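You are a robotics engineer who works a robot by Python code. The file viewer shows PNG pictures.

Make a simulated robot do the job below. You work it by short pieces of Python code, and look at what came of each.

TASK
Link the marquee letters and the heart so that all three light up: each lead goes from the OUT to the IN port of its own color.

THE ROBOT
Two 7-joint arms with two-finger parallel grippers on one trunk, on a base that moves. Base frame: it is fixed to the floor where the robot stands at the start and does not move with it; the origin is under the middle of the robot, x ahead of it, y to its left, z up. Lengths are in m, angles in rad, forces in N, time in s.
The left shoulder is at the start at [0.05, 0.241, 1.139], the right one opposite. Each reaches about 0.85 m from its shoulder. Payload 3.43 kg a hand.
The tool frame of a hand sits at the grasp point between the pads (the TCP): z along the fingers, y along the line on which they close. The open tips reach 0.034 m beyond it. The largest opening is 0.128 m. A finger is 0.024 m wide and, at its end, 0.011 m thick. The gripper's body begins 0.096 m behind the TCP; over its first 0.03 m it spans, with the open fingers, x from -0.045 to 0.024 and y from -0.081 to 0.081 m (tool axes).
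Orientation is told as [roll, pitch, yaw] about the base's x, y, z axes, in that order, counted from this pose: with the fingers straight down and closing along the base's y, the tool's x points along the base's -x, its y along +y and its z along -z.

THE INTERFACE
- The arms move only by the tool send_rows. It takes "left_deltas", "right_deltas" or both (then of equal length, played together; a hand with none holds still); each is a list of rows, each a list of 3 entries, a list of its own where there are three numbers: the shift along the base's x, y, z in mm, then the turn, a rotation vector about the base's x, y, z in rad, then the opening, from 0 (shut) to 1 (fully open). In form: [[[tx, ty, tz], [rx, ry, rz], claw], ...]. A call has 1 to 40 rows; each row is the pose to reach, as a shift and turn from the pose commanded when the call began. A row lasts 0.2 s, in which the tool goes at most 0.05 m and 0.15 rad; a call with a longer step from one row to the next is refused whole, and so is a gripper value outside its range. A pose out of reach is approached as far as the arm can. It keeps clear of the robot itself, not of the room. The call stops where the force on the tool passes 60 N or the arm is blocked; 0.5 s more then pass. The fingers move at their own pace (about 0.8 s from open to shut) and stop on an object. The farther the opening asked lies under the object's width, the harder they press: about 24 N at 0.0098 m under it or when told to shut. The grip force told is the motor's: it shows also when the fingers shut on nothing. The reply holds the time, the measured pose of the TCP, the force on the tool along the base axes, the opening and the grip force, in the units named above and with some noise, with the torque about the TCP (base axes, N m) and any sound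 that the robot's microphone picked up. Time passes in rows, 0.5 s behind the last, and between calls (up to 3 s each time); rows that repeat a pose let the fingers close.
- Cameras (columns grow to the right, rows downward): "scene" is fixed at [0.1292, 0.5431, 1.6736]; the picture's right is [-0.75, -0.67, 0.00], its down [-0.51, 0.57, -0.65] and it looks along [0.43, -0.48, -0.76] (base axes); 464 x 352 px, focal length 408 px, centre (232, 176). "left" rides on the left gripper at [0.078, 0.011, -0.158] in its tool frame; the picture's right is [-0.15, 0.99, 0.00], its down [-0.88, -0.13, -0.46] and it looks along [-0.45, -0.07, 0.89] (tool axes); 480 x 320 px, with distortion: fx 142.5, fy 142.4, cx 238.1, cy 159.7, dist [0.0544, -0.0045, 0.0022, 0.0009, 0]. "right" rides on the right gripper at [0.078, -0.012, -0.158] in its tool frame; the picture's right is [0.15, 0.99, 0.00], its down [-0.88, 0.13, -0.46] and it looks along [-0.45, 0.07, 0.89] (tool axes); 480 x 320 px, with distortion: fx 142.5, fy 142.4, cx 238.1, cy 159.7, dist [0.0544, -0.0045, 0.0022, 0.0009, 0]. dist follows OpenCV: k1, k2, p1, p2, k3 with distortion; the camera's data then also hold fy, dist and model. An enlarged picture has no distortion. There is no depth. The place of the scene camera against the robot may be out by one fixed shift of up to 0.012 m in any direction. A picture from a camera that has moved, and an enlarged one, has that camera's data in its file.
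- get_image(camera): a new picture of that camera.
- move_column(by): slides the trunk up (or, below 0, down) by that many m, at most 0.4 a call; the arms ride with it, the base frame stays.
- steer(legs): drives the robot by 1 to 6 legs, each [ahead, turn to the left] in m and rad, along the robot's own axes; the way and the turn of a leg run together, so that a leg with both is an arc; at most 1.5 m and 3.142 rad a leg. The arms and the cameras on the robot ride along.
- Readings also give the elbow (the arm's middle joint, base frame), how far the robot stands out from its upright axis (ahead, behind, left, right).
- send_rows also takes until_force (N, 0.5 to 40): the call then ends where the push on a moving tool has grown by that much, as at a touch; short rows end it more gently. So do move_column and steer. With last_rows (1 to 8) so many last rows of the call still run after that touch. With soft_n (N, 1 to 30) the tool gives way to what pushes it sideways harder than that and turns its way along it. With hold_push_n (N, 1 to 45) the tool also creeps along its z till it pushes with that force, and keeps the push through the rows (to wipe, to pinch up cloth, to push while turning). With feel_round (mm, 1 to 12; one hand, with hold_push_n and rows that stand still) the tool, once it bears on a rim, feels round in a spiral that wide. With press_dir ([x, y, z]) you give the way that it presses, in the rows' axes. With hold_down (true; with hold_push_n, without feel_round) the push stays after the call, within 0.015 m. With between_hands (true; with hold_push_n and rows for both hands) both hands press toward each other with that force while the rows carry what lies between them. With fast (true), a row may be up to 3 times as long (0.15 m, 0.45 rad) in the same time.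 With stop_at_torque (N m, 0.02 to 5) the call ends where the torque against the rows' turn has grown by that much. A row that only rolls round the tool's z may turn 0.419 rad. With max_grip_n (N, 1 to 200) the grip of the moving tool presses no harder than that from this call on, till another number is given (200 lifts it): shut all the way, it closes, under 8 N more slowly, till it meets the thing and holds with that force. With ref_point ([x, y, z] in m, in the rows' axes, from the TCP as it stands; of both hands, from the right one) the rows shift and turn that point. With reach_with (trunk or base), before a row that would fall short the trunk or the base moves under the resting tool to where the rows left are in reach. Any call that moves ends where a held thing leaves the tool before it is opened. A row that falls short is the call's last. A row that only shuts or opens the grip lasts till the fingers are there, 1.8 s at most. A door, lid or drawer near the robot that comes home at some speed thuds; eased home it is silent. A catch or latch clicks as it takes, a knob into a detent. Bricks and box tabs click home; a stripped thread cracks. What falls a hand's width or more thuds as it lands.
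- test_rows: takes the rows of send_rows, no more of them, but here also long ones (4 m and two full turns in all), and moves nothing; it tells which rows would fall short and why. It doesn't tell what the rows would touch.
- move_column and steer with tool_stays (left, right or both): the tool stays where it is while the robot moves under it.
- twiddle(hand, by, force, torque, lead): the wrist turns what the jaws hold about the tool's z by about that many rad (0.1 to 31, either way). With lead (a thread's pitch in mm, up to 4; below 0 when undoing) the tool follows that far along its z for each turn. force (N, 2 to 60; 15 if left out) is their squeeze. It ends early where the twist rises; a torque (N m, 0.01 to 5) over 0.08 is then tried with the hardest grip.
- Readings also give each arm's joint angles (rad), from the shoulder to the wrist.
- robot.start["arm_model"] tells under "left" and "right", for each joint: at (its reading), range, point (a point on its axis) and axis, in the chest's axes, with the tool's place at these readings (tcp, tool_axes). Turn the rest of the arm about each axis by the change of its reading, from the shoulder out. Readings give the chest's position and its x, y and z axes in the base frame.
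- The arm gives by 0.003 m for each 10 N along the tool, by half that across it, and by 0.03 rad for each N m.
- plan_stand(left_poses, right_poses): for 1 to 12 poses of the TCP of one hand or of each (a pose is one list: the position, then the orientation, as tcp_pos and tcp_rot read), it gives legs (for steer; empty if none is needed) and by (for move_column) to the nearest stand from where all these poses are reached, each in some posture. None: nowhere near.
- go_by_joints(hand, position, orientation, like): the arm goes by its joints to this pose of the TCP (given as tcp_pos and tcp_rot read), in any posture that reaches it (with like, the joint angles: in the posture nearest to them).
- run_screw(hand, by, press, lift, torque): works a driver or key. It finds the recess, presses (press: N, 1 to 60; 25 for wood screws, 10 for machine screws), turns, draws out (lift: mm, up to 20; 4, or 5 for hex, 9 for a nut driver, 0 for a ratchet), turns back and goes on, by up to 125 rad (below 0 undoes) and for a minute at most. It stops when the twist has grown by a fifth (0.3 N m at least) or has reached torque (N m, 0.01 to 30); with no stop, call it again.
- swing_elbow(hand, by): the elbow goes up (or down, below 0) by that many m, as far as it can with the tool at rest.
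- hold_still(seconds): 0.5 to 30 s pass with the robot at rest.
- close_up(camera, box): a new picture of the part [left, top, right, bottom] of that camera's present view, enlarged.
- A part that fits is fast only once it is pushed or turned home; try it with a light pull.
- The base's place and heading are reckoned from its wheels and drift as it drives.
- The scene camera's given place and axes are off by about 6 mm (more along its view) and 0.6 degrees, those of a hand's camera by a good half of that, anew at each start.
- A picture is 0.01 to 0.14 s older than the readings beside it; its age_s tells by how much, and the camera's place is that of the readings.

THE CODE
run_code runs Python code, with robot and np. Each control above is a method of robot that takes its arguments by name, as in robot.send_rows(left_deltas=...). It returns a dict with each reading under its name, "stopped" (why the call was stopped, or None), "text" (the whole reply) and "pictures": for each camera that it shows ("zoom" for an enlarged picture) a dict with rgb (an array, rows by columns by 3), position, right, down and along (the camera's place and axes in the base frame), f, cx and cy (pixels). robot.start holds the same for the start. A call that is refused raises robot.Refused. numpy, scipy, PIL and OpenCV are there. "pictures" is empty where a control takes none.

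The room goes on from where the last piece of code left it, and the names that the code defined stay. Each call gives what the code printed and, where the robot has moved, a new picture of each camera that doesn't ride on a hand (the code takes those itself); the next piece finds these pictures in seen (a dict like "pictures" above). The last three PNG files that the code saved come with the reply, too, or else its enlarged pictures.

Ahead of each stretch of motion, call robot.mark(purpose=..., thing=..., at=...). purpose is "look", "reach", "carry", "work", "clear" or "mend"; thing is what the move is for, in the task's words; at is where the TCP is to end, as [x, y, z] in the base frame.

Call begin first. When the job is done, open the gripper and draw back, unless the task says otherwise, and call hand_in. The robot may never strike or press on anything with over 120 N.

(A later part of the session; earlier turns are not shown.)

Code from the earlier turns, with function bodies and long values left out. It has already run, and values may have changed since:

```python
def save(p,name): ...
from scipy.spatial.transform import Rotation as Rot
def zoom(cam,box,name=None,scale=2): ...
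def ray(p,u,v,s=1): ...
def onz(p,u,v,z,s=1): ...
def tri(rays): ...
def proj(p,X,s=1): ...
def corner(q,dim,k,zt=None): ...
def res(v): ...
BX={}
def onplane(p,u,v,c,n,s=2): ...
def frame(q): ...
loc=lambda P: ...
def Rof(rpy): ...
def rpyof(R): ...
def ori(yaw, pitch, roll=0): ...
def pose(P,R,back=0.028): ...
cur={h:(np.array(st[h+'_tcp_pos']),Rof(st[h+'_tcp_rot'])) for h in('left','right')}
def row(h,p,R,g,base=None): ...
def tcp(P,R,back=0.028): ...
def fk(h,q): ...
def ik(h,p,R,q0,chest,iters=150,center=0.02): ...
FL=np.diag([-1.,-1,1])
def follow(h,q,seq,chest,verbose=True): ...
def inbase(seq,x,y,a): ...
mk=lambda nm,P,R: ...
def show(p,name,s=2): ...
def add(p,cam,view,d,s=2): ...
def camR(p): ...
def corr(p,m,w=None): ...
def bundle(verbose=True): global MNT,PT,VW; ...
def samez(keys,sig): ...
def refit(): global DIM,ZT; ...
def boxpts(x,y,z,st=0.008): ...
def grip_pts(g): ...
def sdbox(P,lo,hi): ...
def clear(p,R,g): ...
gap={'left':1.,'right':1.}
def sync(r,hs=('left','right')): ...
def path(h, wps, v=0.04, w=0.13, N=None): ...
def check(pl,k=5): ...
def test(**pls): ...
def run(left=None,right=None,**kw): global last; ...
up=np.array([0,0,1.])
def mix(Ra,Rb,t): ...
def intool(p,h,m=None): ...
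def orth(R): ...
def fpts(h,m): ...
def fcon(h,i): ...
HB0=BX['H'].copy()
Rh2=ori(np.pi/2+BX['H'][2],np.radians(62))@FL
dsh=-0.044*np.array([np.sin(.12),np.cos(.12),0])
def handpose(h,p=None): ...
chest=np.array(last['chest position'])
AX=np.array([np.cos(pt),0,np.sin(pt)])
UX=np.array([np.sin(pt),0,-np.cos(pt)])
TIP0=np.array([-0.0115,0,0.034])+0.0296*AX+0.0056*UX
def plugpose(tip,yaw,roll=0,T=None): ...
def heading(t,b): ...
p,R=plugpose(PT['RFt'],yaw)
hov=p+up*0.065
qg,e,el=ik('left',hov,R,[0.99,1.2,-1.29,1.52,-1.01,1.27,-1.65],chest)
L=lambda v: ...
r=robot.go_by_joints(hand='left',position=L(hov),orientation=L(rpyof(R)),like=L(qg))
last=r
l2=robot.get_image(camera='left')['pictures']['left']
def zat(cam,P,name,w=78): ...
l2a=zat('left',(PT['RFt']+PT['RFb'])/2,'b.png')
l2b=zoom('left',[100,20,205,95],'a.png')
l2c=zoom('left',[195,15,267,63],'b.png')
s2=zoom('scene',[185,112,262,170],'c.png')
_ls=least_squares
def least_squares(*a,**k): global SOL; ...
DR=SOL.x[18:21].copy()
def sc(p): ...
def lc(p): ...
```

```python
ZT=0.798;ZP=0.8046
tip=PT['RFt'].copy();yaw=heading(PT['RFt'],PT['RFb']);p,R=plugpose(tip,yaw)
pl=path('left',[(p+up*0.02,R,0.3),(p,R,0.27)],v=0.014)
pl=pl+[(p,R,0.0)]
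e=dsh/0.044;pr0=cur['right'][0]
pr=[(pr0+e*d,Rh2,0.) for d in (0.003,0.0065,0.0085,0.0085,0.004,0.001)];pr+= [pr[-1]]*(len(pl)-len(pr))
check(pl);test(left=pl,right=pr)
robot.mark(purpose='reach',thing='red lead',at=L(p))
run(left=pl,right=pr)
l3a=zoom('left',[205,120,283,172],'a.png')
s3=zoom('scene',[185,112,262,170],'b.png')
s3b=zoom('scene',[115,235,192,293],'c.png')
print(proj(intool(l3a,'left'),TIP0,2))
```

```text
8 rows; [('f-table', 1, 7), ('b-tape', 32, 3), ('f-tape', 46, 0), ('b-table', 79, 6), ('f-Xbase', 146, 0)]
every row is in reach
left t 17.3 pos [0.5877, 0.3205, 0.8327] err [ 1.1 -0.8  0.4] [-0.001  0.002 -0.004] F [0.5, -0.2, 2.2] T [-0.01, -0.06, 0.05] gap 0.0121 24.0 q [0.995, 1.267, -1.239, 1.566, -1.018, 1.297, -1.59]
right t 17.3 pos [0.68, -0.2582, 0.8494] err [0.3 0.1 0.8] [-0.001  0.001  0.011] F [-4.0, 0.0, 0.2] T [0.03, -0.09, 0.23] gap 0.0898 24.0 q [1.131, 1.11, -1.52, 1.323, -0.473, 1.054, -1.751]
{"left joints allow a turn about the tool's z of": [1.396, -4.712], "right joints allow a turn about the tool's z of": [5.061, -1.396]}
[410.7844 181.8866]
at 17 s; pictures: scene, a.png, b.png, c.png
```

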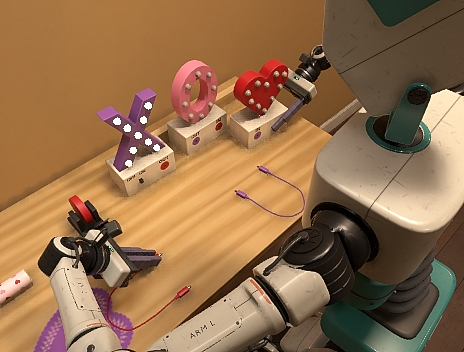

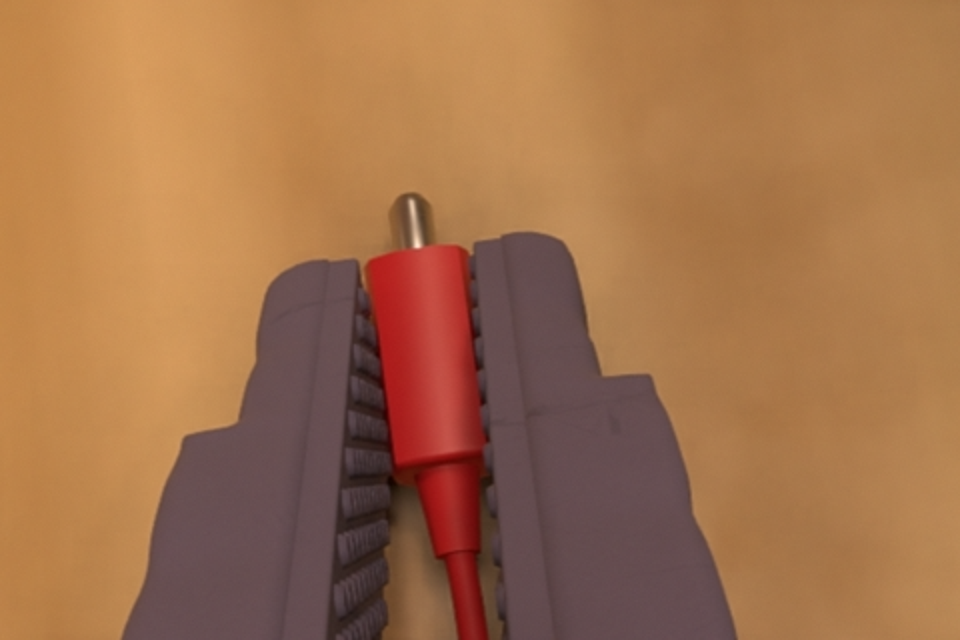

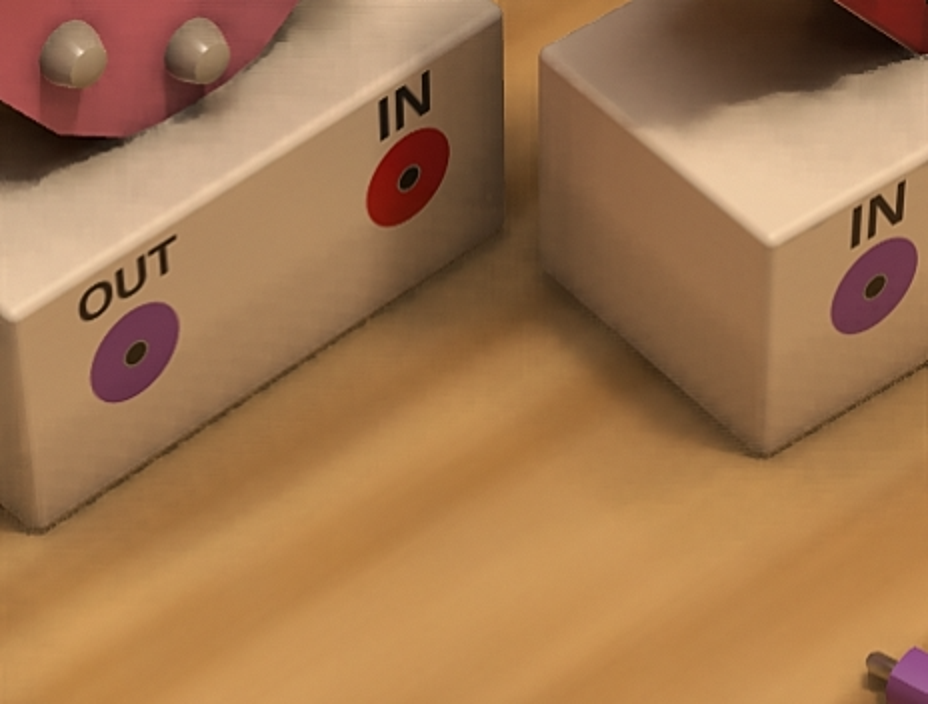

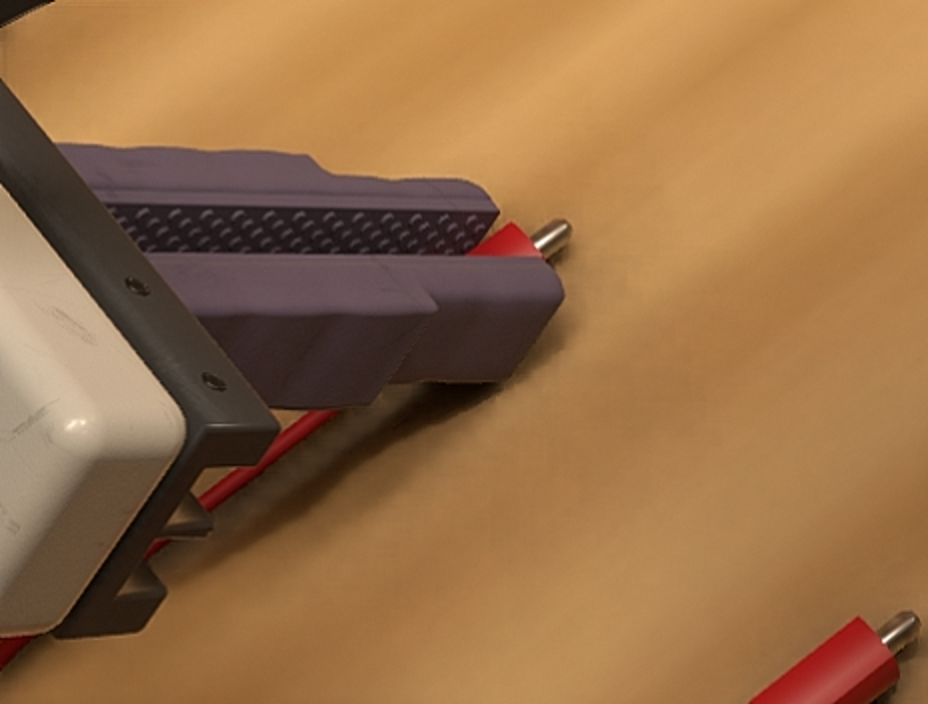

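```python
for k,uv in(('Hin',(875,287)),('Hflt',(771,245)),('Hblt',(539,52))): d=onz(sc(s3),*uv,PT[k][2],2)-PT[k];print(k,d,np.linalg.norm(d))
Hin=onz(sc(s3),875,287,0.838,2);BX['H']=HB0+[-0.0055,-0.0445,0.005]
def tipin(p,uv,h=0.006):
    C=np.array([-0.0115,0,0.034])+h*UX;T=onplane(intool(p,'left'),*uv,C,UX);return T
T=tipin(l3a,(410,192));B=tipin(l3a,(459,553));print(T,B,np.linalg.norm(T-B),(T-TIP0)@AX)
yx=-0.135;nx=np.array([np.cos(yx),np.sin(yx),0])
wp=[plugpose([0.583,0.268,0.835],-1.62,T=T)+(0,),plugpose([0.625,0.18,0.85],-1.0,T=T)+(0,),plugpose([0.70,0.115,0.843],-0.35,T=T)+(0,),plugpose(PT['Xout']-nx*0.010,yx,T=T)+(0,)]
pl=path('left',wp,v=0.03,w=0.12);check(pl);t=robot.test_rows(left_deltas=[row('left',*a) for a in pl])['text'];print(t)
if t.startswith('every'):
    robot.mark(purpose='carry',thing='red lead',at=L(wp[-1][0]))
    run(left=pl)
    l4a=zoom('left',[200,112,278,164],'a.png');s4=zoom('scene',[130,140,207,198],'b.png')
    print(proj(intool(l4a,'left'),T,2),proj(intool(l4a,'left'),B,2),proj(lc(l4a),PT['Xout'],2),proj(intool(l4a,'left'),T+AX*.01,2),proj(sc(s4),PT['Xout']-nx*0.01,2))
```

```text
Hin [-0.006  -0.0431 -0.    ] 0.04351932103535298
Hflt [-0.0066 -0.0428 -0.    ] 0.04327567521845205
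Hblt [-0.0064 -0.0421  0.    ] 0.0425463393396906
[ 0.0139 -0.0002  0.0475] [-0.0208  0.0005  0.0184] 0.04526324244408248 -0.0014653391535925226
16 rows; [('f-table', 14, 0), ('f-Xbase', 20, 15), ('b-tape', 35, 0), ('f-Xtop', 43, 15), ('b-Xtop', 84, 15)]
every row is in reach
left t 21.7 pos [0.7168, 0.1074, 0.8657] err [1.2 2.  0.3] [-0.002  0.001 -0.005] F [0.2, -0.4, 0.2] T [0.0, 0.02, -0.05] gap 0.012 24.7 q [1.077, 0.616, -1.302, 1.97, -2.581, 1.389, 1.152]
{"left joints allow a turn about the tool's z of": [5.061, -2.269]}
[470.6016 290.3606] [519.6741 651.8949] [458.6051 203.2613] [461.5894 214.9956] [445.5708 335.6838]
at 22 s; pictures: scene, a.png, b.png
```

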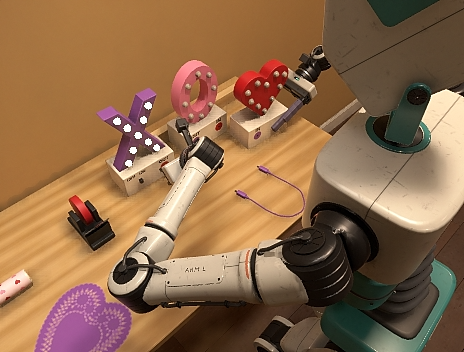

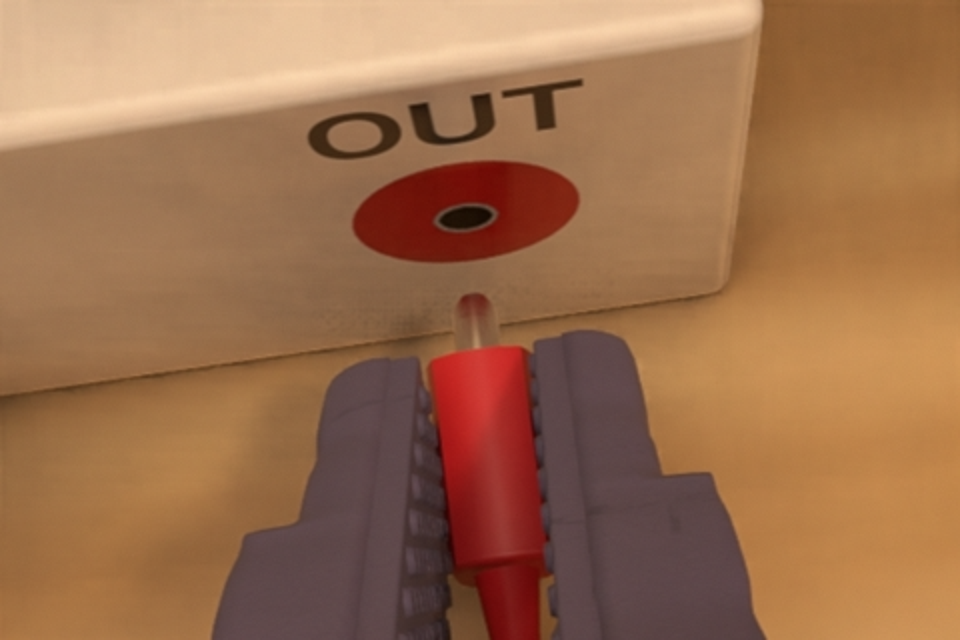

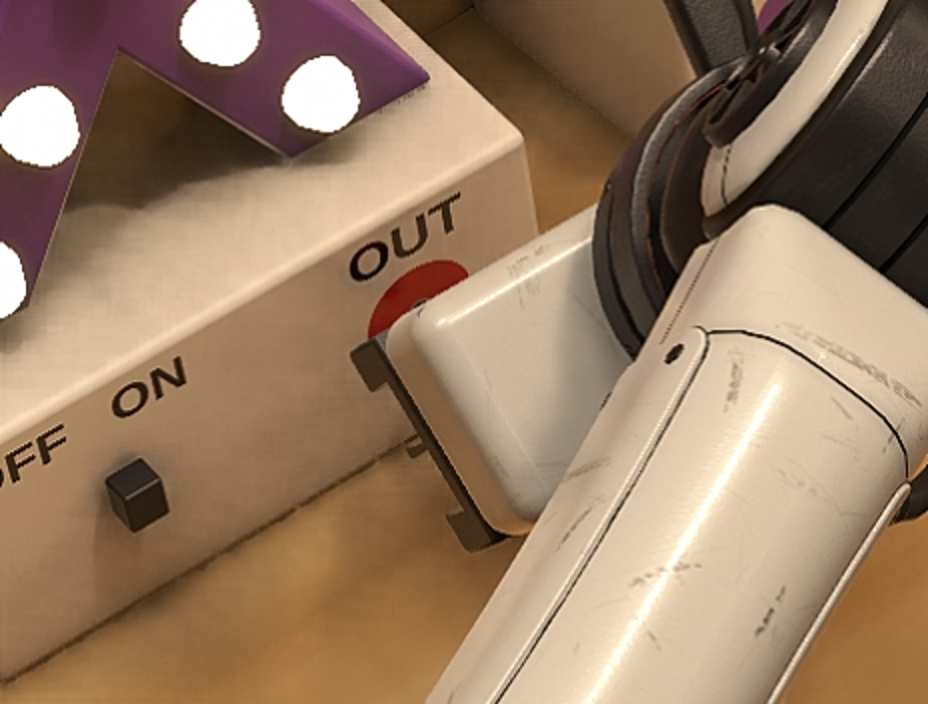

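```python
def aim(p,uvt,uvp,dz=0,h=0.006):
    Tt=tipin(p,uvt,h);Pp=tipin(p,uvp,h+dz);d=Pp-Tt;return Tt,d@AX,d[1]
Tt,dist,lat=aim(l4a,(473.5,292),(466,217));print(Tt,dist,lat)
p0,R=cur['left'];a=R@AX;yv=R[:,1]
ds=[0.003,0.0065,0.0095,0.012,0.0145,0.017,0.019,0.0205,0.0215]
pl=[(p0+a*d+yv*lat,R,0.) for d in ds]
robot.mark(purpose='work',thing='red lead into the red OUT port of the X',at=L(pl[-1][0]))
r=run(left=pl,until_force=10);print(r['text'])
l5a=zoom('left',[200,112,278,164],'a.png')
```

```text
[0.0137 0.0001 0.0473] 0.009916148061382104 0.0001831365673113615
left t 24.0 pos [0.7306, 0.1044, 0.8652] err [-6.3  2.1 -0.2] [-0.001  0.007 -0.003] F [-0.1, 1.3, 1.2] T [0.0, -0.03, 0.05] gap 0.0121 23.9 q [1.089, 0.586, -1.293, 1.906, -2.564, 1.375, 1.122]
resynced
STOPPED stopped in row 9 (left hand): the force on the tool changed by as much as was asked; the commanded pose now lies on the row's line, as far along as the tool got
{"left joints allow a turn about the tool's z of": [5.061, -2.269], 'stopped in row 9 (left hand)': "the force on the tool changed by as much as was asked; the commanded pose now lies on the row's line, as far along as the tool got"}
time: 24.0
left_tcp_pos: [0.7306, 0.1044, 0.8652]
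left_tcp_rot: [0.003, 0.691, 3.006]
left_ft_force: [-0.1, 1.3, 1.2]
left_torque: [0.0, -0.03, 0.05]
left_finger_gap: 0.0121
left_grasp_force: 23.9
left_joint angles: [1.089, 0.586, -1.293, 1.906, -2.564, 1.375, 1.122]
left_elbow: [0.4652, 0.4004, 1.0185]
right_tcp_pos: [0.6798, -0.2581, 0.8494]
right_tcp_rot: [-0.001, 1.089, -1.743]
right_ft_force: [-2.1, 0.5, 1.8]
right_torque: [0.03, 0.01, 0.02]
right_finger_gap: 0.0898
right_grasp_force: 24.0
right_joint angles: [1.126, 1.112, -1.515, 1.321, -0.464, 1.056, -1.759]
right_elbow: [0.3709, -0.506, 1.0716]
left joints allow a turn about the tool's z of: [5.061, -2.269]
trunk travel left (down, up): [-0.309, 0.092]
robot x, y, heading: [0.178, -0.0015, 0.012]
stands out: [0.587, 0.28, 0.461, 0.568]
chest position: [0.1763, 0.0018, 1.1384]
chest axes: [[1.0, 0.0047, 0.0005], [-0.0047, 1.0, -0.0001], [-0.0005, 0.0001, 1.0]]
stopped in row 9 (left hand): the force on the tool changed by as much as was asked; the commanded pose now lies on the row's line, as far along as the tool got
at 24 s; pictures: scene, a.png
```

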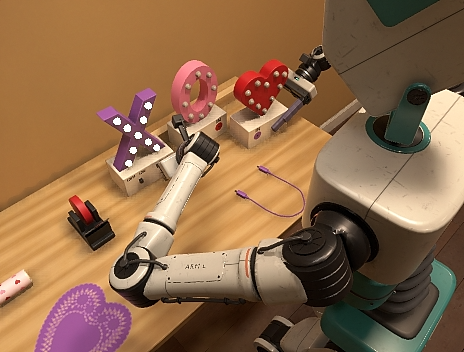

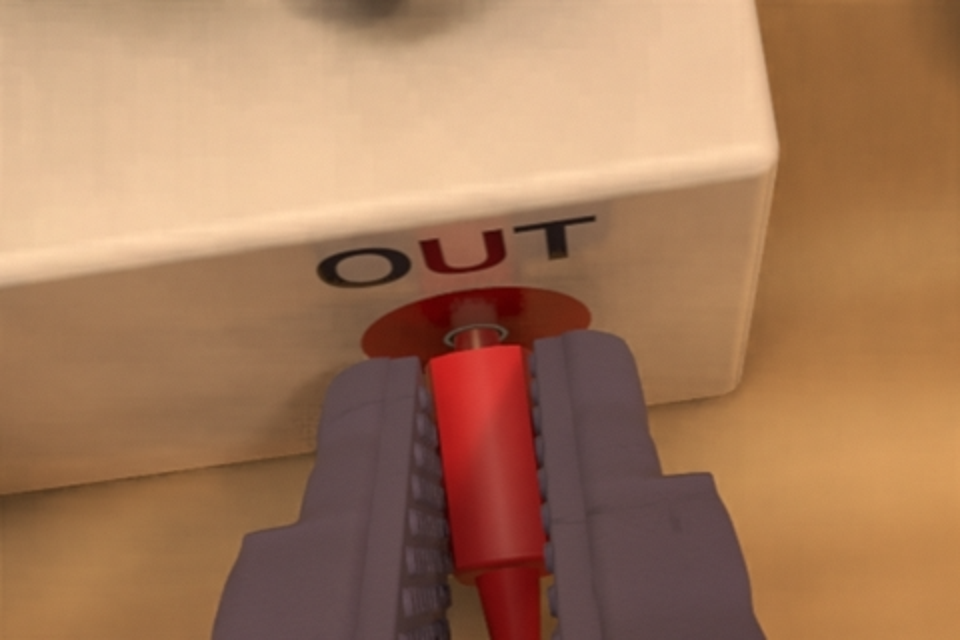

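```python
cur['left']=(p0+a*0.015+yv*lat,R);p1=cur['left'][0]
pl=[(p1+a*d,R,0.) for d in (0.004,0.008,0.011,0.0135,0.015,0.016)]
r=run(left=pl,until_force=24);print([x for x in r['text'].split('\n') if 'sound' in x or 'click' in x])
l6a=zoom('left',[200,112,278,164],'a.png');s6=zoom('scene',[100,140,180,200],'b.png')
```

```text
left t 25.6 pos [0.739, 0.1023, 0.8668] err [-7.3  1.3  1.4] [-0.005 -0.    -0.004] F [6.0, -2.2, -0.8] T [-0.06, -0.12, -0.04] gap 0.012 23.7 q [1.091, 0.574, -1.29, 1.873, -2.566, 1.354, 1.108]
resynced
STOPPED stopped in row 6 (left hand): the force on the tool changed by as much as was asked; the commanded pose now lies on the row's line, as far along as the tool got
{"left joints allow a turn about the tool's z of": [5.061, -2.269], 'heard': 'snap', 'stopped in row 6 (left hand)': "the force on the tool changed by as much as was asked; the commanded pose now lies on the row's line, as far along as the tool got"}
[]
at 26 s; pictures: scene, a.png, b.png
```

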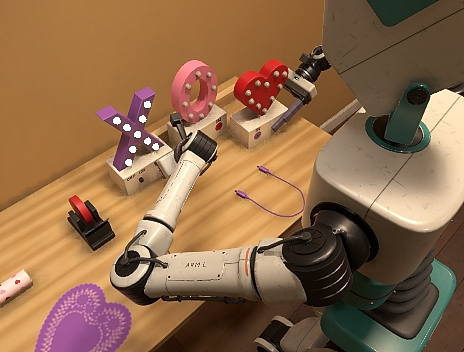

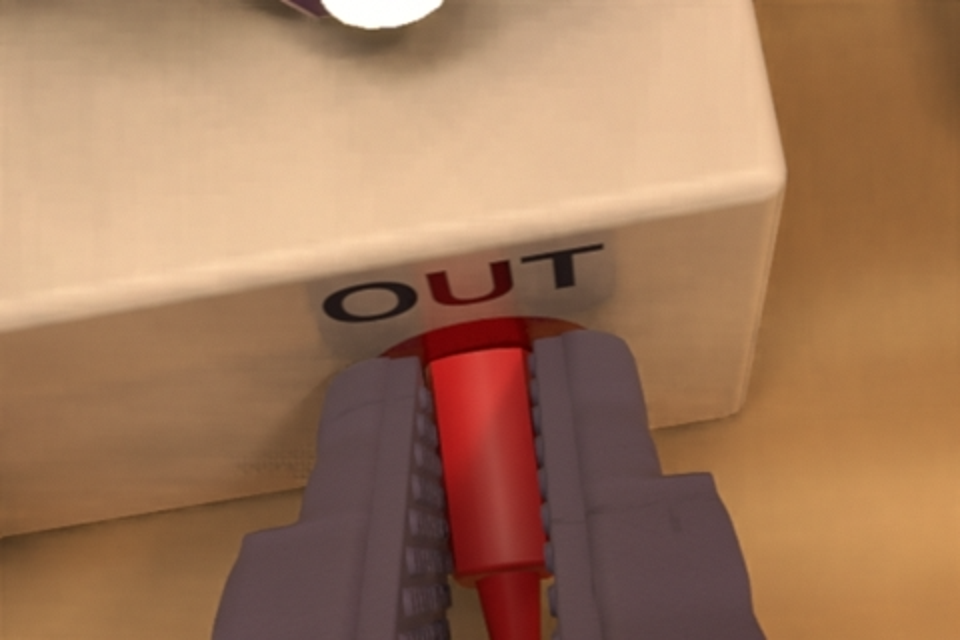

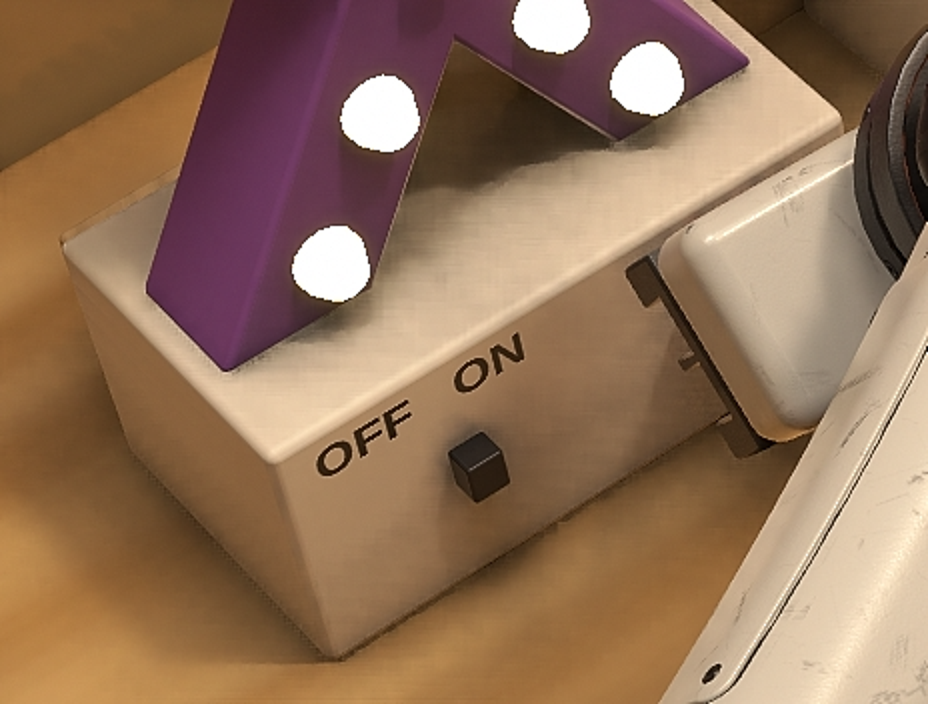

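```python
r5=robot.get_image(camera='right')['pictures']['right'];show(r5,'a.png')
r5a=zoom('right',[125,5,230,75],'b.png')
s7=zoom('scene',[130,230,250,320],'c.png')
```

```text
at 26 s; pictures: a.png, b.png, c.png
```

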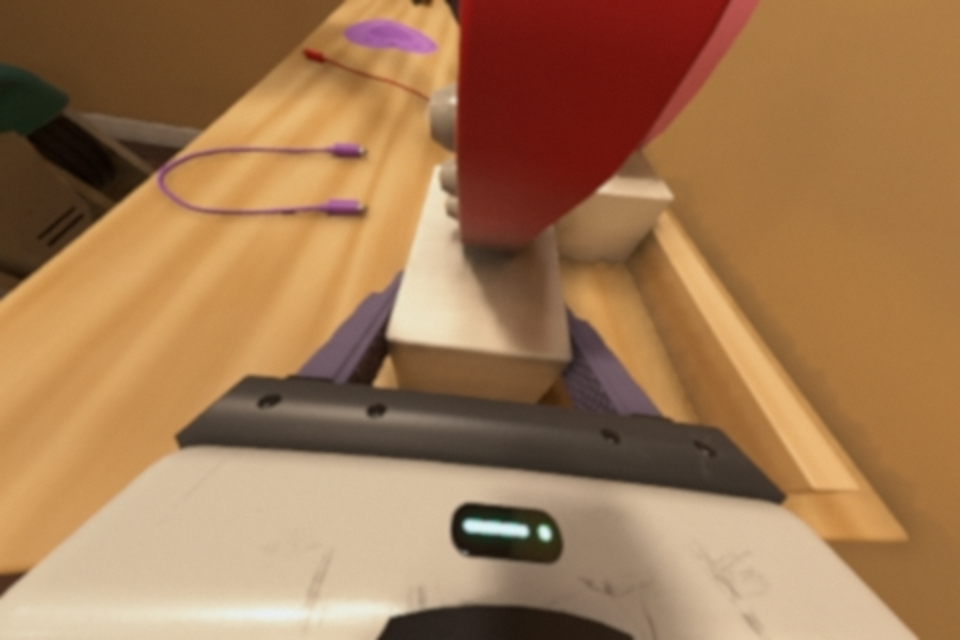

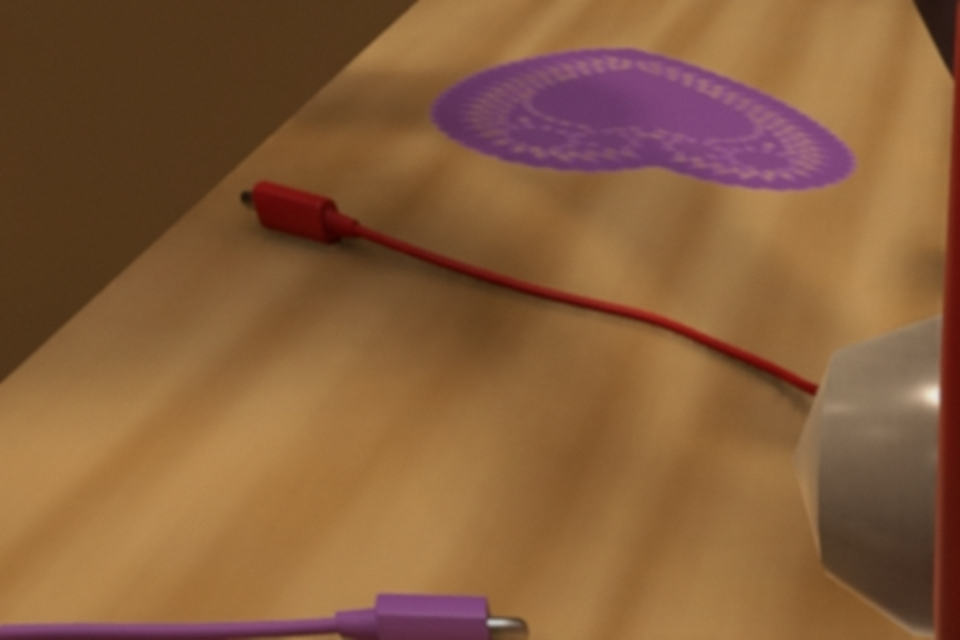

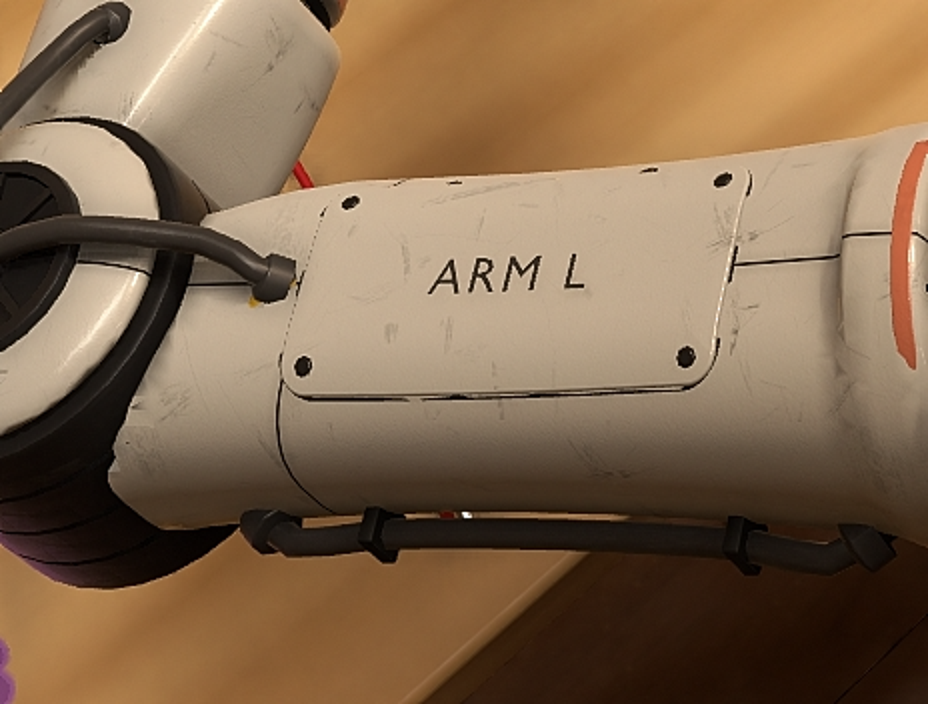

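```python
def rc(p): return corr(p,MNT['right'])
t2=onz(rc(r5a),243,197,ZP,2);b2=onz(rc(r5a),357,229,ZP,2);print(t2,b2,np.linalg.norm(t2-b2),heading(t2,b2),'check',onz(rc(r5a),527,629,ZP,2)-PT['PLt'],onz(sc(s7),466,515,ZP,2))
print([onz(rc(r5a),*uv,ZT+.002,2)[:2] for uv in((500,280),(660,320),(815,390))])
y2=heading(t2,b2)
cur['left']=(np.array(last['left_tcp_pos']),R)
for yy in (y2-2*np.pi,y2):
  for ptt in (40,25):
    ws=[]
    for f in np.linspace(0.1,1,10):
        Rr=ori(yx+(yy-yx)*f,np.radians(ptt))@FL;tp=PT['Xout']-[.05,0,0];tp=tp+(t2-tp)*f;tp[2]=0.88
        ws.append((tp-Rr@TIP0,Rr,.3))
    ws.append((t2-Rr@TIP0,Rr,.3))
    print(round(yy,2),ptt);test(left=ws)
    q=np.array(last['left_joint angles'])
    q=follow('left',q,[('w',a_,b_) for a_,b_,_ in ws[:-3]],chest,False);follow('left',q,[('w',a_,b_) for a_,b_,_ in ws[-3:]],chest)
```

```text
[0.4486 0.3164 0.8046] [0.4909 0.2974 0.8046] 0.04634570321105691 2.719018695223652 check [-0.0015  0.0014  0.0002] [0.4568 0.3104 0.8046]
[array([0.5415, 0.2788]), array([0.599 , 0.2577]), array([0.6539, 0.2089])]
-3.56 40
left hand would fall short: row 10 (row 10: joint 4 at its end (1 is at the shoulder); short by 0.019 m and 3.421 rad; another posture of the arm reaches the last pose; with reach_with the robot looks for a place from which the rows are in reach)
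    w [ 1.68  0.86 -1.88  1.63 -1.07  1.89 -2.44] 0.0 [0.44 0.47 1.16]
    w [ 1.75  0.84 -1.96  1.84 -1.16  1.9  -2.59] 0.0 [0.45 0.46 1.17]
    w [ 1.56  0.81 -1.95  1.77 -1.31  1.79 -2.62] 0.0 [0.45 0.46 1.13]
-3.56 25
left hand would fall short: row 10 (row 10: joint 4 at its end (1 is at the shoulder); short by 0.019 m and 3.578 rad; another posture of the arm reaches the last pose; with reach_with the robot looks for a place from which the rows are in reach)
    w [ 1.72  1.03 -1.78  1.91 -1.21  1.78 -2.33] 0.0 [0.4  0.5  1.16]
    w [ 1.77  1.05 -1.83  2.08 -1.28  1.81 -2.54] 0.0 [0.4  0.5  1.17]
    w [ 1.57  1.03 -1.85  2.04 -1.45  1.69 -2.55] 0.0 [0.4  0.5  1.13]
2.72 40
left hand would fall short: row 8, 9, 10, 11 (row 8: joint 3, 7 at its end (1 is at the shoulder); short by 0.029 m and 0.262 rad; another posture of the arm reaches the last pose; with reach_with the robot looks for a place from which the rows are in reach)
    w [ 2.28  0.18 -2.57  1.84 -0.71  1.35  3.  ] 0.1155 [0.47 0.29 1.32]
    w [ 2.32  0.34 -2.57  1.88 -0.67  1.35  3.  ] 0.1815 [0.45 0.34 1.33]
    w [ 2.14  0.3  -2.57  1.83 -0.73  1.2   3.  ] 0.2038 [0.49 0.33 1.28]
2.72 25
left hand would fall short: row 8, 9, 10, 11 (row 8: joint 3, 7 at its end (1 is at the shoulder); short by 0.025 m and 0.227 rad; another posture of the arm reaches the last pose; with reach_with the robot looks for a place from which the rows are in reach)
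    w [ 2.49  0.33 -2.57  2.07 -0.79  1.12  3.  ] 0.1399 [0.42 0.34 1.36]
    w [ 2.59  0.42 -2.57  2.15 -0.74  1.1   3.  ] 0.2278 [0.39 0.36 1.37]
    w [ 2.46  0.25 -2.57  2.21 -0.69  0.78  3.  ] 0.2852 [0.43 0.31 1.36]
at 26 s; pictures: scene
```

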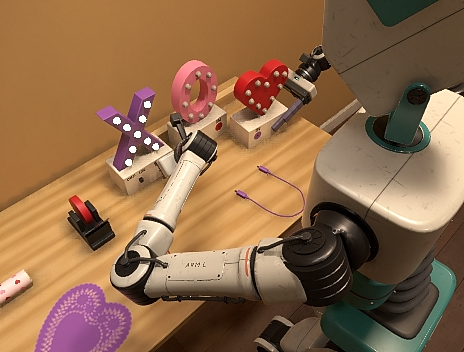

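```python
def rows(h,pl):
    out=[];prev=np.zeros(3)
    for a_ in pl:
        rw=row(h,*a_);v=np.array(rw[1]);m=np.linalg.norm(v)
        if m>1e-6:
            v2=v*(1-2*np.pi/m)
            if np.linalg.norm(v2-prev)<np.linalg.norm(v-prev): v=v2
        rw[1]=L(v);prev=v;out.append(rw)
    return out
def test(**pls):
    t=robot.test_rows(**{h+'_deltas':rows(h,pl) for h,pl in pls.items()})['text'];print(t);return t.startswith('every')
def run(left=None,right=None,**kw):
    global last
    pls={h:pl for h,pl in(('left',left),('right',right)) if pl}
    r=robot.send_rows(**{h+'_deltas':rows(h,pl) for h,pl in pls.items()},**kw);last=r
    for h,pl in pls.items():
        prev=cur[h][0];cur[h]=(pl[-1][0],pl[-1][1]);gap[h]=pl[-1][2]
        e=np.array(r[h+'_tcp_pos'])-cur[h][0];er=Rot.from_matrix(Rof(r[h+'_tcp_rot'])@cur[h][1].T).as_rotvec()
        print(h,'t',r['time'],'pos',r[h+'_tcp_pos'],'err',(e*1000).round(1),er.round(3),'F',r[h+'_ft_force'],'T',r[h+'_torque'],'gap',r[h+'_finger_gap'],r[h+'_grasp_force'],'q',r[h+'_joint angles'])
        if r['stopped']: cur[h]=(np.array(r[h+'_tcp_pos']),cur[h][1] if np.linalg.norm(er)<.02 else Rof(r[h+'_tcp_rot']))
    if r['stopped']: print('STOPPED',r['stopped'])
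    ex={k:v for k,v in r.items() if k not in robot.start and 'joints allow' not in k and 'stopped' not in k}
    if ex: print(ex)
    return r
p1,R1=cur['left']
rel=[(p1,R1,0.2)]+[(p1-R1[:,2]*d,R1,0.25) for d in (0.008,0.022,0.035)]
def plan_from(h,state,*a,**k):
    s=(cur[h],gap[h]);cur[h]=state[:2];gap[h]=state[2]
    try: return path(h,*a,**k)
    finally: cur[h],gap[h]=s
t2c=t2+[0.002,-0.002,0]
wp=[plugpose([0.66,0.15,0.895],-0.9)+(.3,),plugpose([0.54,0.23,0.895],-2.2)+(.3,),plugpose(t2c+up*0.045,y2)+(.35,)]
pl=plan_from('left',rel[-1],wp,v=0.04,w=0.14);check(rel+pl);test(left=rel+pl)
```

```text
31 rows; [('f-Xbase', -3, 0), ('f-Xtop', 24, 1), ('f-table', 35, 0), ('b-tape', 58, 17), ('b-Xtop', 60, 0)]
every row is in reach
at 26 s; pictures: scene
```

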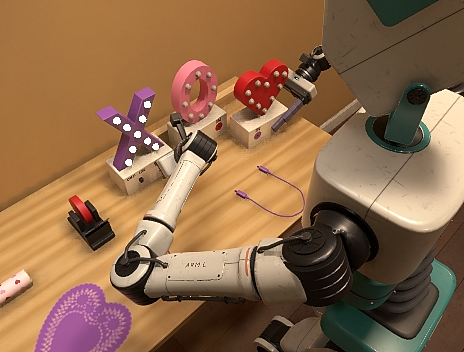

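```python
BX['X']=np.array([0.7765,0.142,-0.10])
robot.mark(purpose='clear',thing='red lead',at=L(rel[-1][0]))
run(left=rel)
l7=zoom('left',[190,85,295,155],'a.png')
robot.mark(purpose='reach',thing='red lead',at=L(plugpose(t2c,y2)[0]))
run(left=pl)
l8=zat('left',(t2+b2)/2,'b.png');print(proj(lc(l8),t2,2),proj(lc(l8),b2,2),handpose('left',l8)[0]-cur['left'][0])
s8=zoom('scene',[130,140,207,198],'c.png')
```

```text
left t 28.3 pos [0.7157, 0.1051, 0.8916] err [-1.  -0.2 -2. ] [-0.008 -0.001 -0.004] F [0.0, 0.9, -0.5] T [0.0, -0.01, 0.02] gap 0.032 0.0 q [1.108, 0.613, -1.262, 1.993, -2.534, 1.442, 1.138]
left t 34.2 pos [0.4877, 0.2975, 0.8759] err [-1.8  0.6 -1.5] [-0.001  0.     0.   ] F [0.1, -0.1, -0.6] T [0.01, 0.01, 0.01] gap 0.0439 0.0 q [1.672, 0.827, -1.944, 1.817, -1.218, 1.868, -2.597]
[468.0721 178.5153] [507.1735 490.6779] [-0.0019  0.0008 -0.0029]
at 34 s; pictures: scene, a.png, b.png, c.png
```

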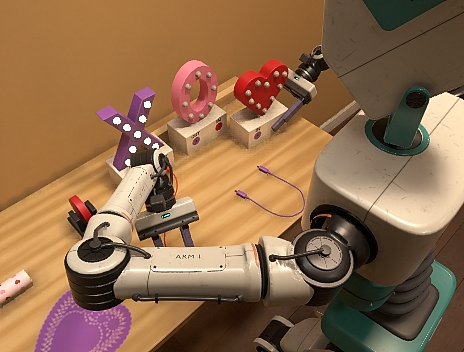

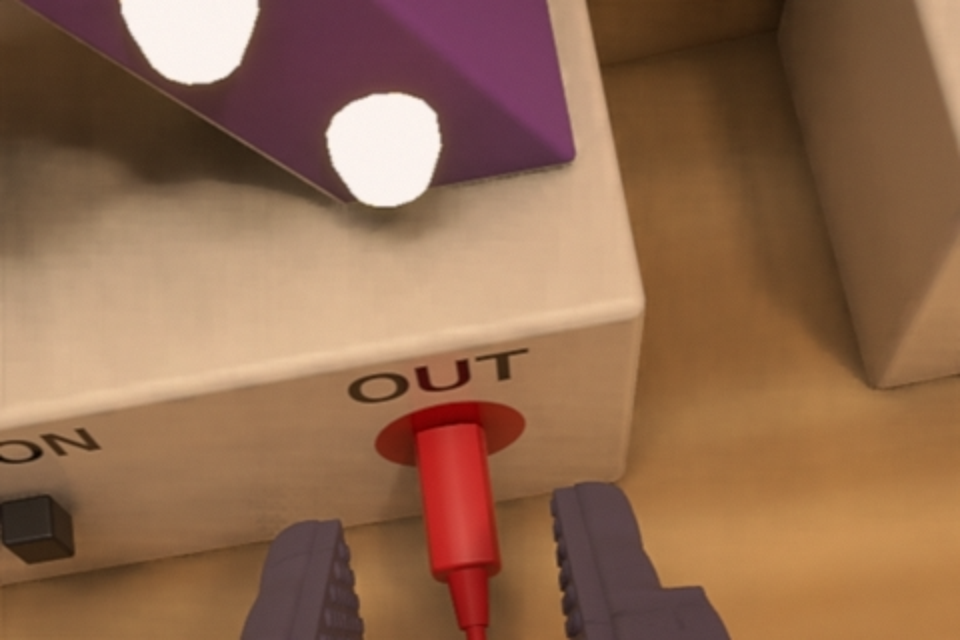

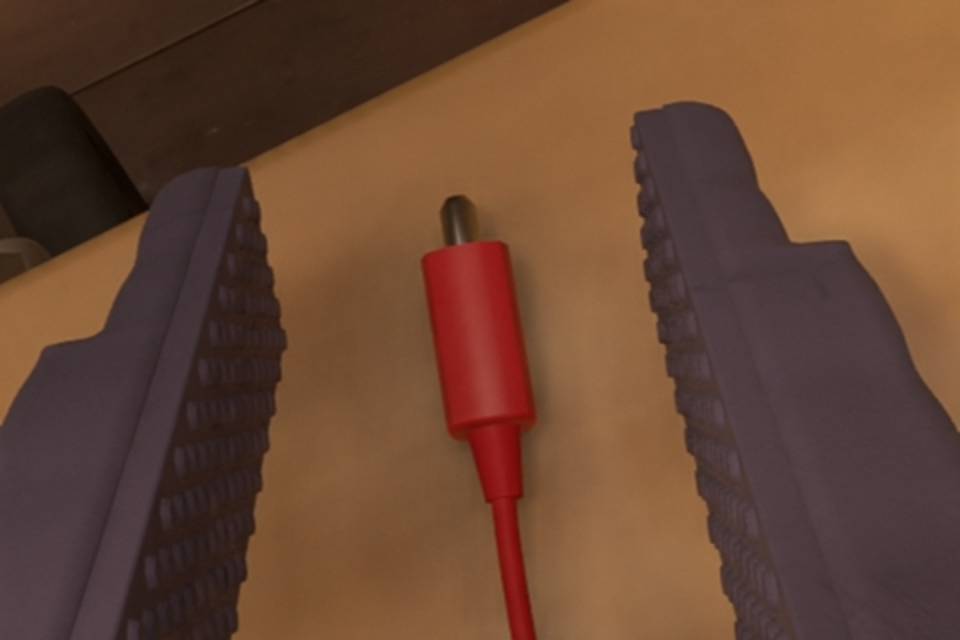

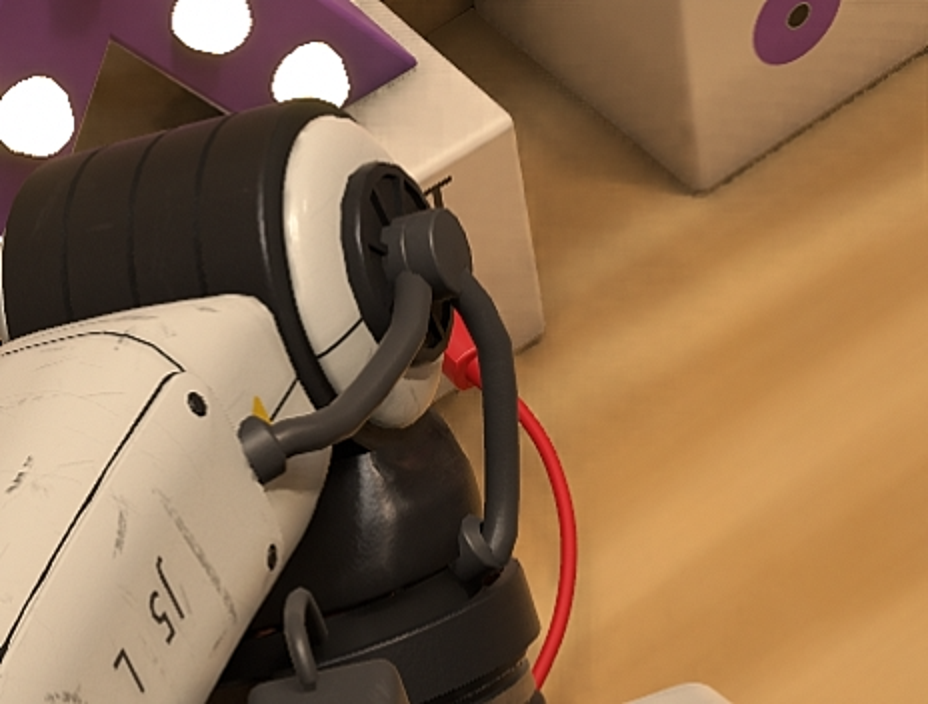

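```python
def refine(p,wt=0.8):
    m=(np.array(last['left_tcp_pos'])+handpose('left',p)[0])/2
    cur['left']=(cur['left'][0]*(1-wt)+m*wt,cur['left'][1])
def lcc(p):
    P,R=cur['left'];Rm=mix(Rof(last['left_tcp_rot']),handpose('left',p)[1],.5);q=intool(p,'left')
    q.update(position=P+Rm@q['position'],right=Rm@q['right'],down=Rm@q['down'],along=Rm@q['along']);return q
refine(l8)
t2=onz(lcc(l8),456,194,ZP,2);b2=onz(lcc(l8),504,497,ZP,2);y2=heading(t2,b2);print(t2,b2,np.linalg.norm(t2-b2),y2)
p,R=plugpose(t2,y2,T=TIP0+AX*0.0005)
pl=path('left',[(p+up*0.015,R,0.3),(p,R,0.27)],v=0.014)+[(p,R,0.)]
check(pl)
if test(left=pl):
    robot.mark(purpose='reach',thing='red lead',at=L(p));run(left=pl)
    l9=zoom('left',[205,120,283,172],'a.png')
```

```text
[0.4497 0.3135 0.8046] [0.4916 0.2963 0.8046] 0.045320050287042044 2.752997528196785
7 rows; [('f-table', 1, 5), ('b-tape', 52, 5), ('b-table', 79, 5), ('b-Xtop', 99, 1), ('f-tape', 138, 2)]
every row is in reach
left t 36.1 pos [0.4899, 0.2977, 0.8331] err [0.3 0.5 0.7] [-0.001  0.    -0.003] F [0.4, 0.0, 2.6] T [-0.01, -0.01, 0.04] gap 0.012 24.2 q [1.58, 0.803, -1.963, 1.751, -1.278, 1.792, -2.609]
at 36 s; pictures: scene, a.png
```

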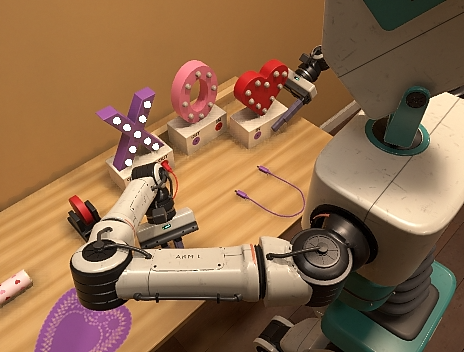

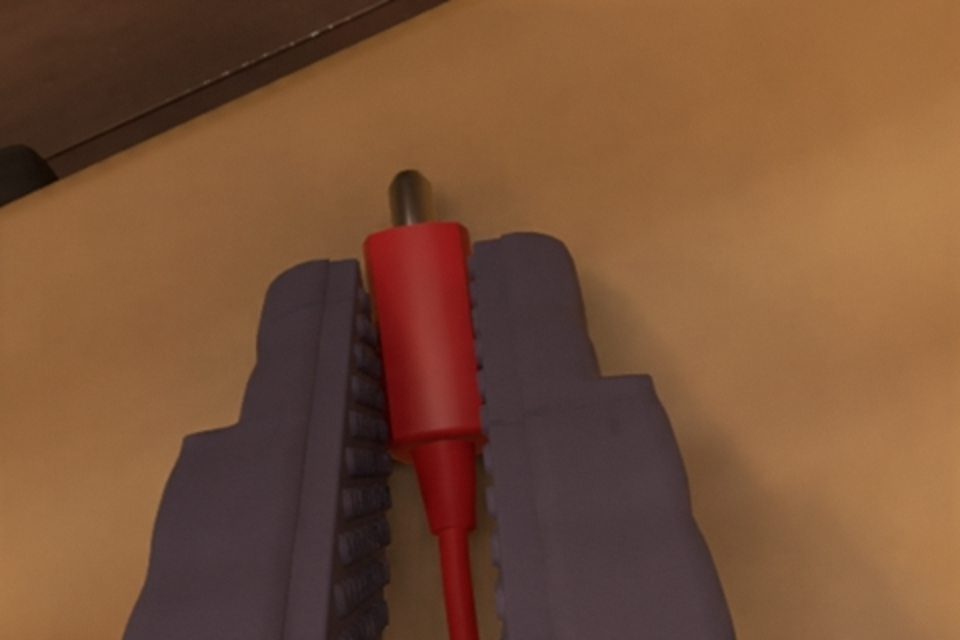

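```python
T=tipin(l9,(408,169));B=tipin(l9,(453,532));print(T,B,np.linalg.norm(T-B),(T-TIP0)@AX)
BX['H']=HB0+[-0.0063,-0.0428,0.003]
yo=-0.081;no=np.array([np.cos(yo),np.sin(yo),0])
for rl in (0.55,0.62):
    wp=[plugpose(t2+[0.008,-0.012,0.03],y2+0.08,T=T)+(0,),plugpose([0.50,0.20,0.868],3.6,T=T)+(0,),plugpose([0.585,0.04,0.878],4.7,0.1,T=T)+(0,),plugpose([0.685,-0.065,0.862],5.7,0.45,T=T)+(0,),plugpose([0.73,-0.103,0.845],6.1,rl,T=T)+(0,),plugpose(PT['Oin']-no*0.008,yo,rl,T=T)+(0,)]
    pl=path('left',wp,v=0.035,w=0.135);check(pl,7)
    ins=[plugpose(PT['Oin']+no*0.0095,yo,rl,T=T)+(g,) for g in(0.1,0.15)];check(ins,7);check([wp[-1][:2]+(0.1,)])
    test(left=pl+ins)
```

```text
[ 0.0162 -0.0001  0.0494] [-0.0188  0.      0.02  ] 0.04571855232206537 0.0015544316414014187
29 rows; [('b-Htop', 9, 28), ('f-Hbase', 15, 28), ('f-table', 15, 0), ('f-Obase', 21, 28), ('f-Otop', 42, 28), ('b-tape', 53, 0), ('f-Htop', 53, 28)]
2 rows; [('b-Htop', 2, 0), ('f-Obase', 4, 1), ('f-Hbase', 8, 1), ('f-table', 24, 1), ('f-Otop', 24, 1), ('f-Htop', 44, 1), ('b-table', 59, 0)]
1 rows; [('b-Htop', 9, 0), ('f-Hbase', 9, 0), ('f-Obase', 21, 0), ('f-table', 26, 0), ('f-Otop', 41, 0)]
every row is in reach
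29 rows; [('f-Hbase', 15, 28), ('f-table', 15, 0), ('b-Htop', 17, 28), ('f-Obase', 21, 28), ('f-Otop', 42, 28), ('b-table', 52, 28), ('b-tape', 53, 0)]
2 rows; [('f-Obase', 4, 0), ('f-Hbase', 9, 1), ('b-Htop', 9, 0), ('f-table', 23, 1), ('f-Otop', 24, 1), ('f-Htop', 48, 1), ('b-table', 52, 0)]
1 rows; [('f-Hbase', 10, 0), ('b-Htop', 17, 0), ('f-Obase', 21, 0), ('f-table', 25, 0), ('f-Otop', 40, 0)]
every row is in reach
at 36 s; pictures: scene
```

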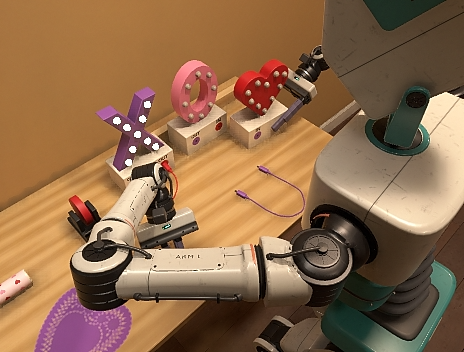

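```python
rl=0.64
wp=[plugpose(t2+[0.008,-0.012,0.03],y2+0.08,T=T)+(0,),plugpose([0.50,0.20,0.868],3.6,T=T)+(0,),plugpose([0.585,0.04,0.878],4.7,0.1,T=T)+(0,),plugpose([0.685,-0.065,0.862],5.7,0.47,T=T)+(0,),plugpose([0.73,-0.103,0.845],6.1,rl,T=T)+(0,),plugpose(PT['Oin']-no*0.008,yo,rl,T=T)+(0,)]
pl=path('left',wp,v=0.035,w=0.135);check(pl)
if test(left=pl):
    robot.mark(purpose='carry',thing='red lead',at=L(wp[-1][0]));run(left=pl)
    l10=zoom('left',[200,112,278,164],'a.png');s10=zoom('scene',[185,105,262,163],'b.png');show(robot.get_image(camera='left')['pictures']['left'],'c.png')
    print(proj(intool(l10,'left'),T,2),proj(intool(l10,'left'),B,2),proj(lc(l10),PT['Oin'],2),proj(intool(l10,'left'),T+AX*.008,2),handpose('left',l10)[0]-cur['left'][0])
```

```text
29 rows; [('f-Hbase', 15, 28), ('f-table', 15, 0), ('b-Htop', 19, 28), ('f-Obase', 21, 28), ('f-Otop', 42, 28)]
every row is in reach
left t 42.5 pos [0.7119, -0.0956, 0.8611] err [0.5 0.2 1. ] [-0.     0.001 -0.002] F [0.2, 0.0, 1.2] T [0.0, 0.0, -0.02] gap 0.012 23.7 q [1.974, -0.086, -2.48, 1.724, 0.218, -0.527, 0.024]
[468.5987 267.3266] [513.6653 630.8638] [474.8094 217.5123] [461.4134 207.2926] [ 0.002   0.0009 -0.0014]
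at 42 s; pictures: scene, a.png, b.png, c.png
```

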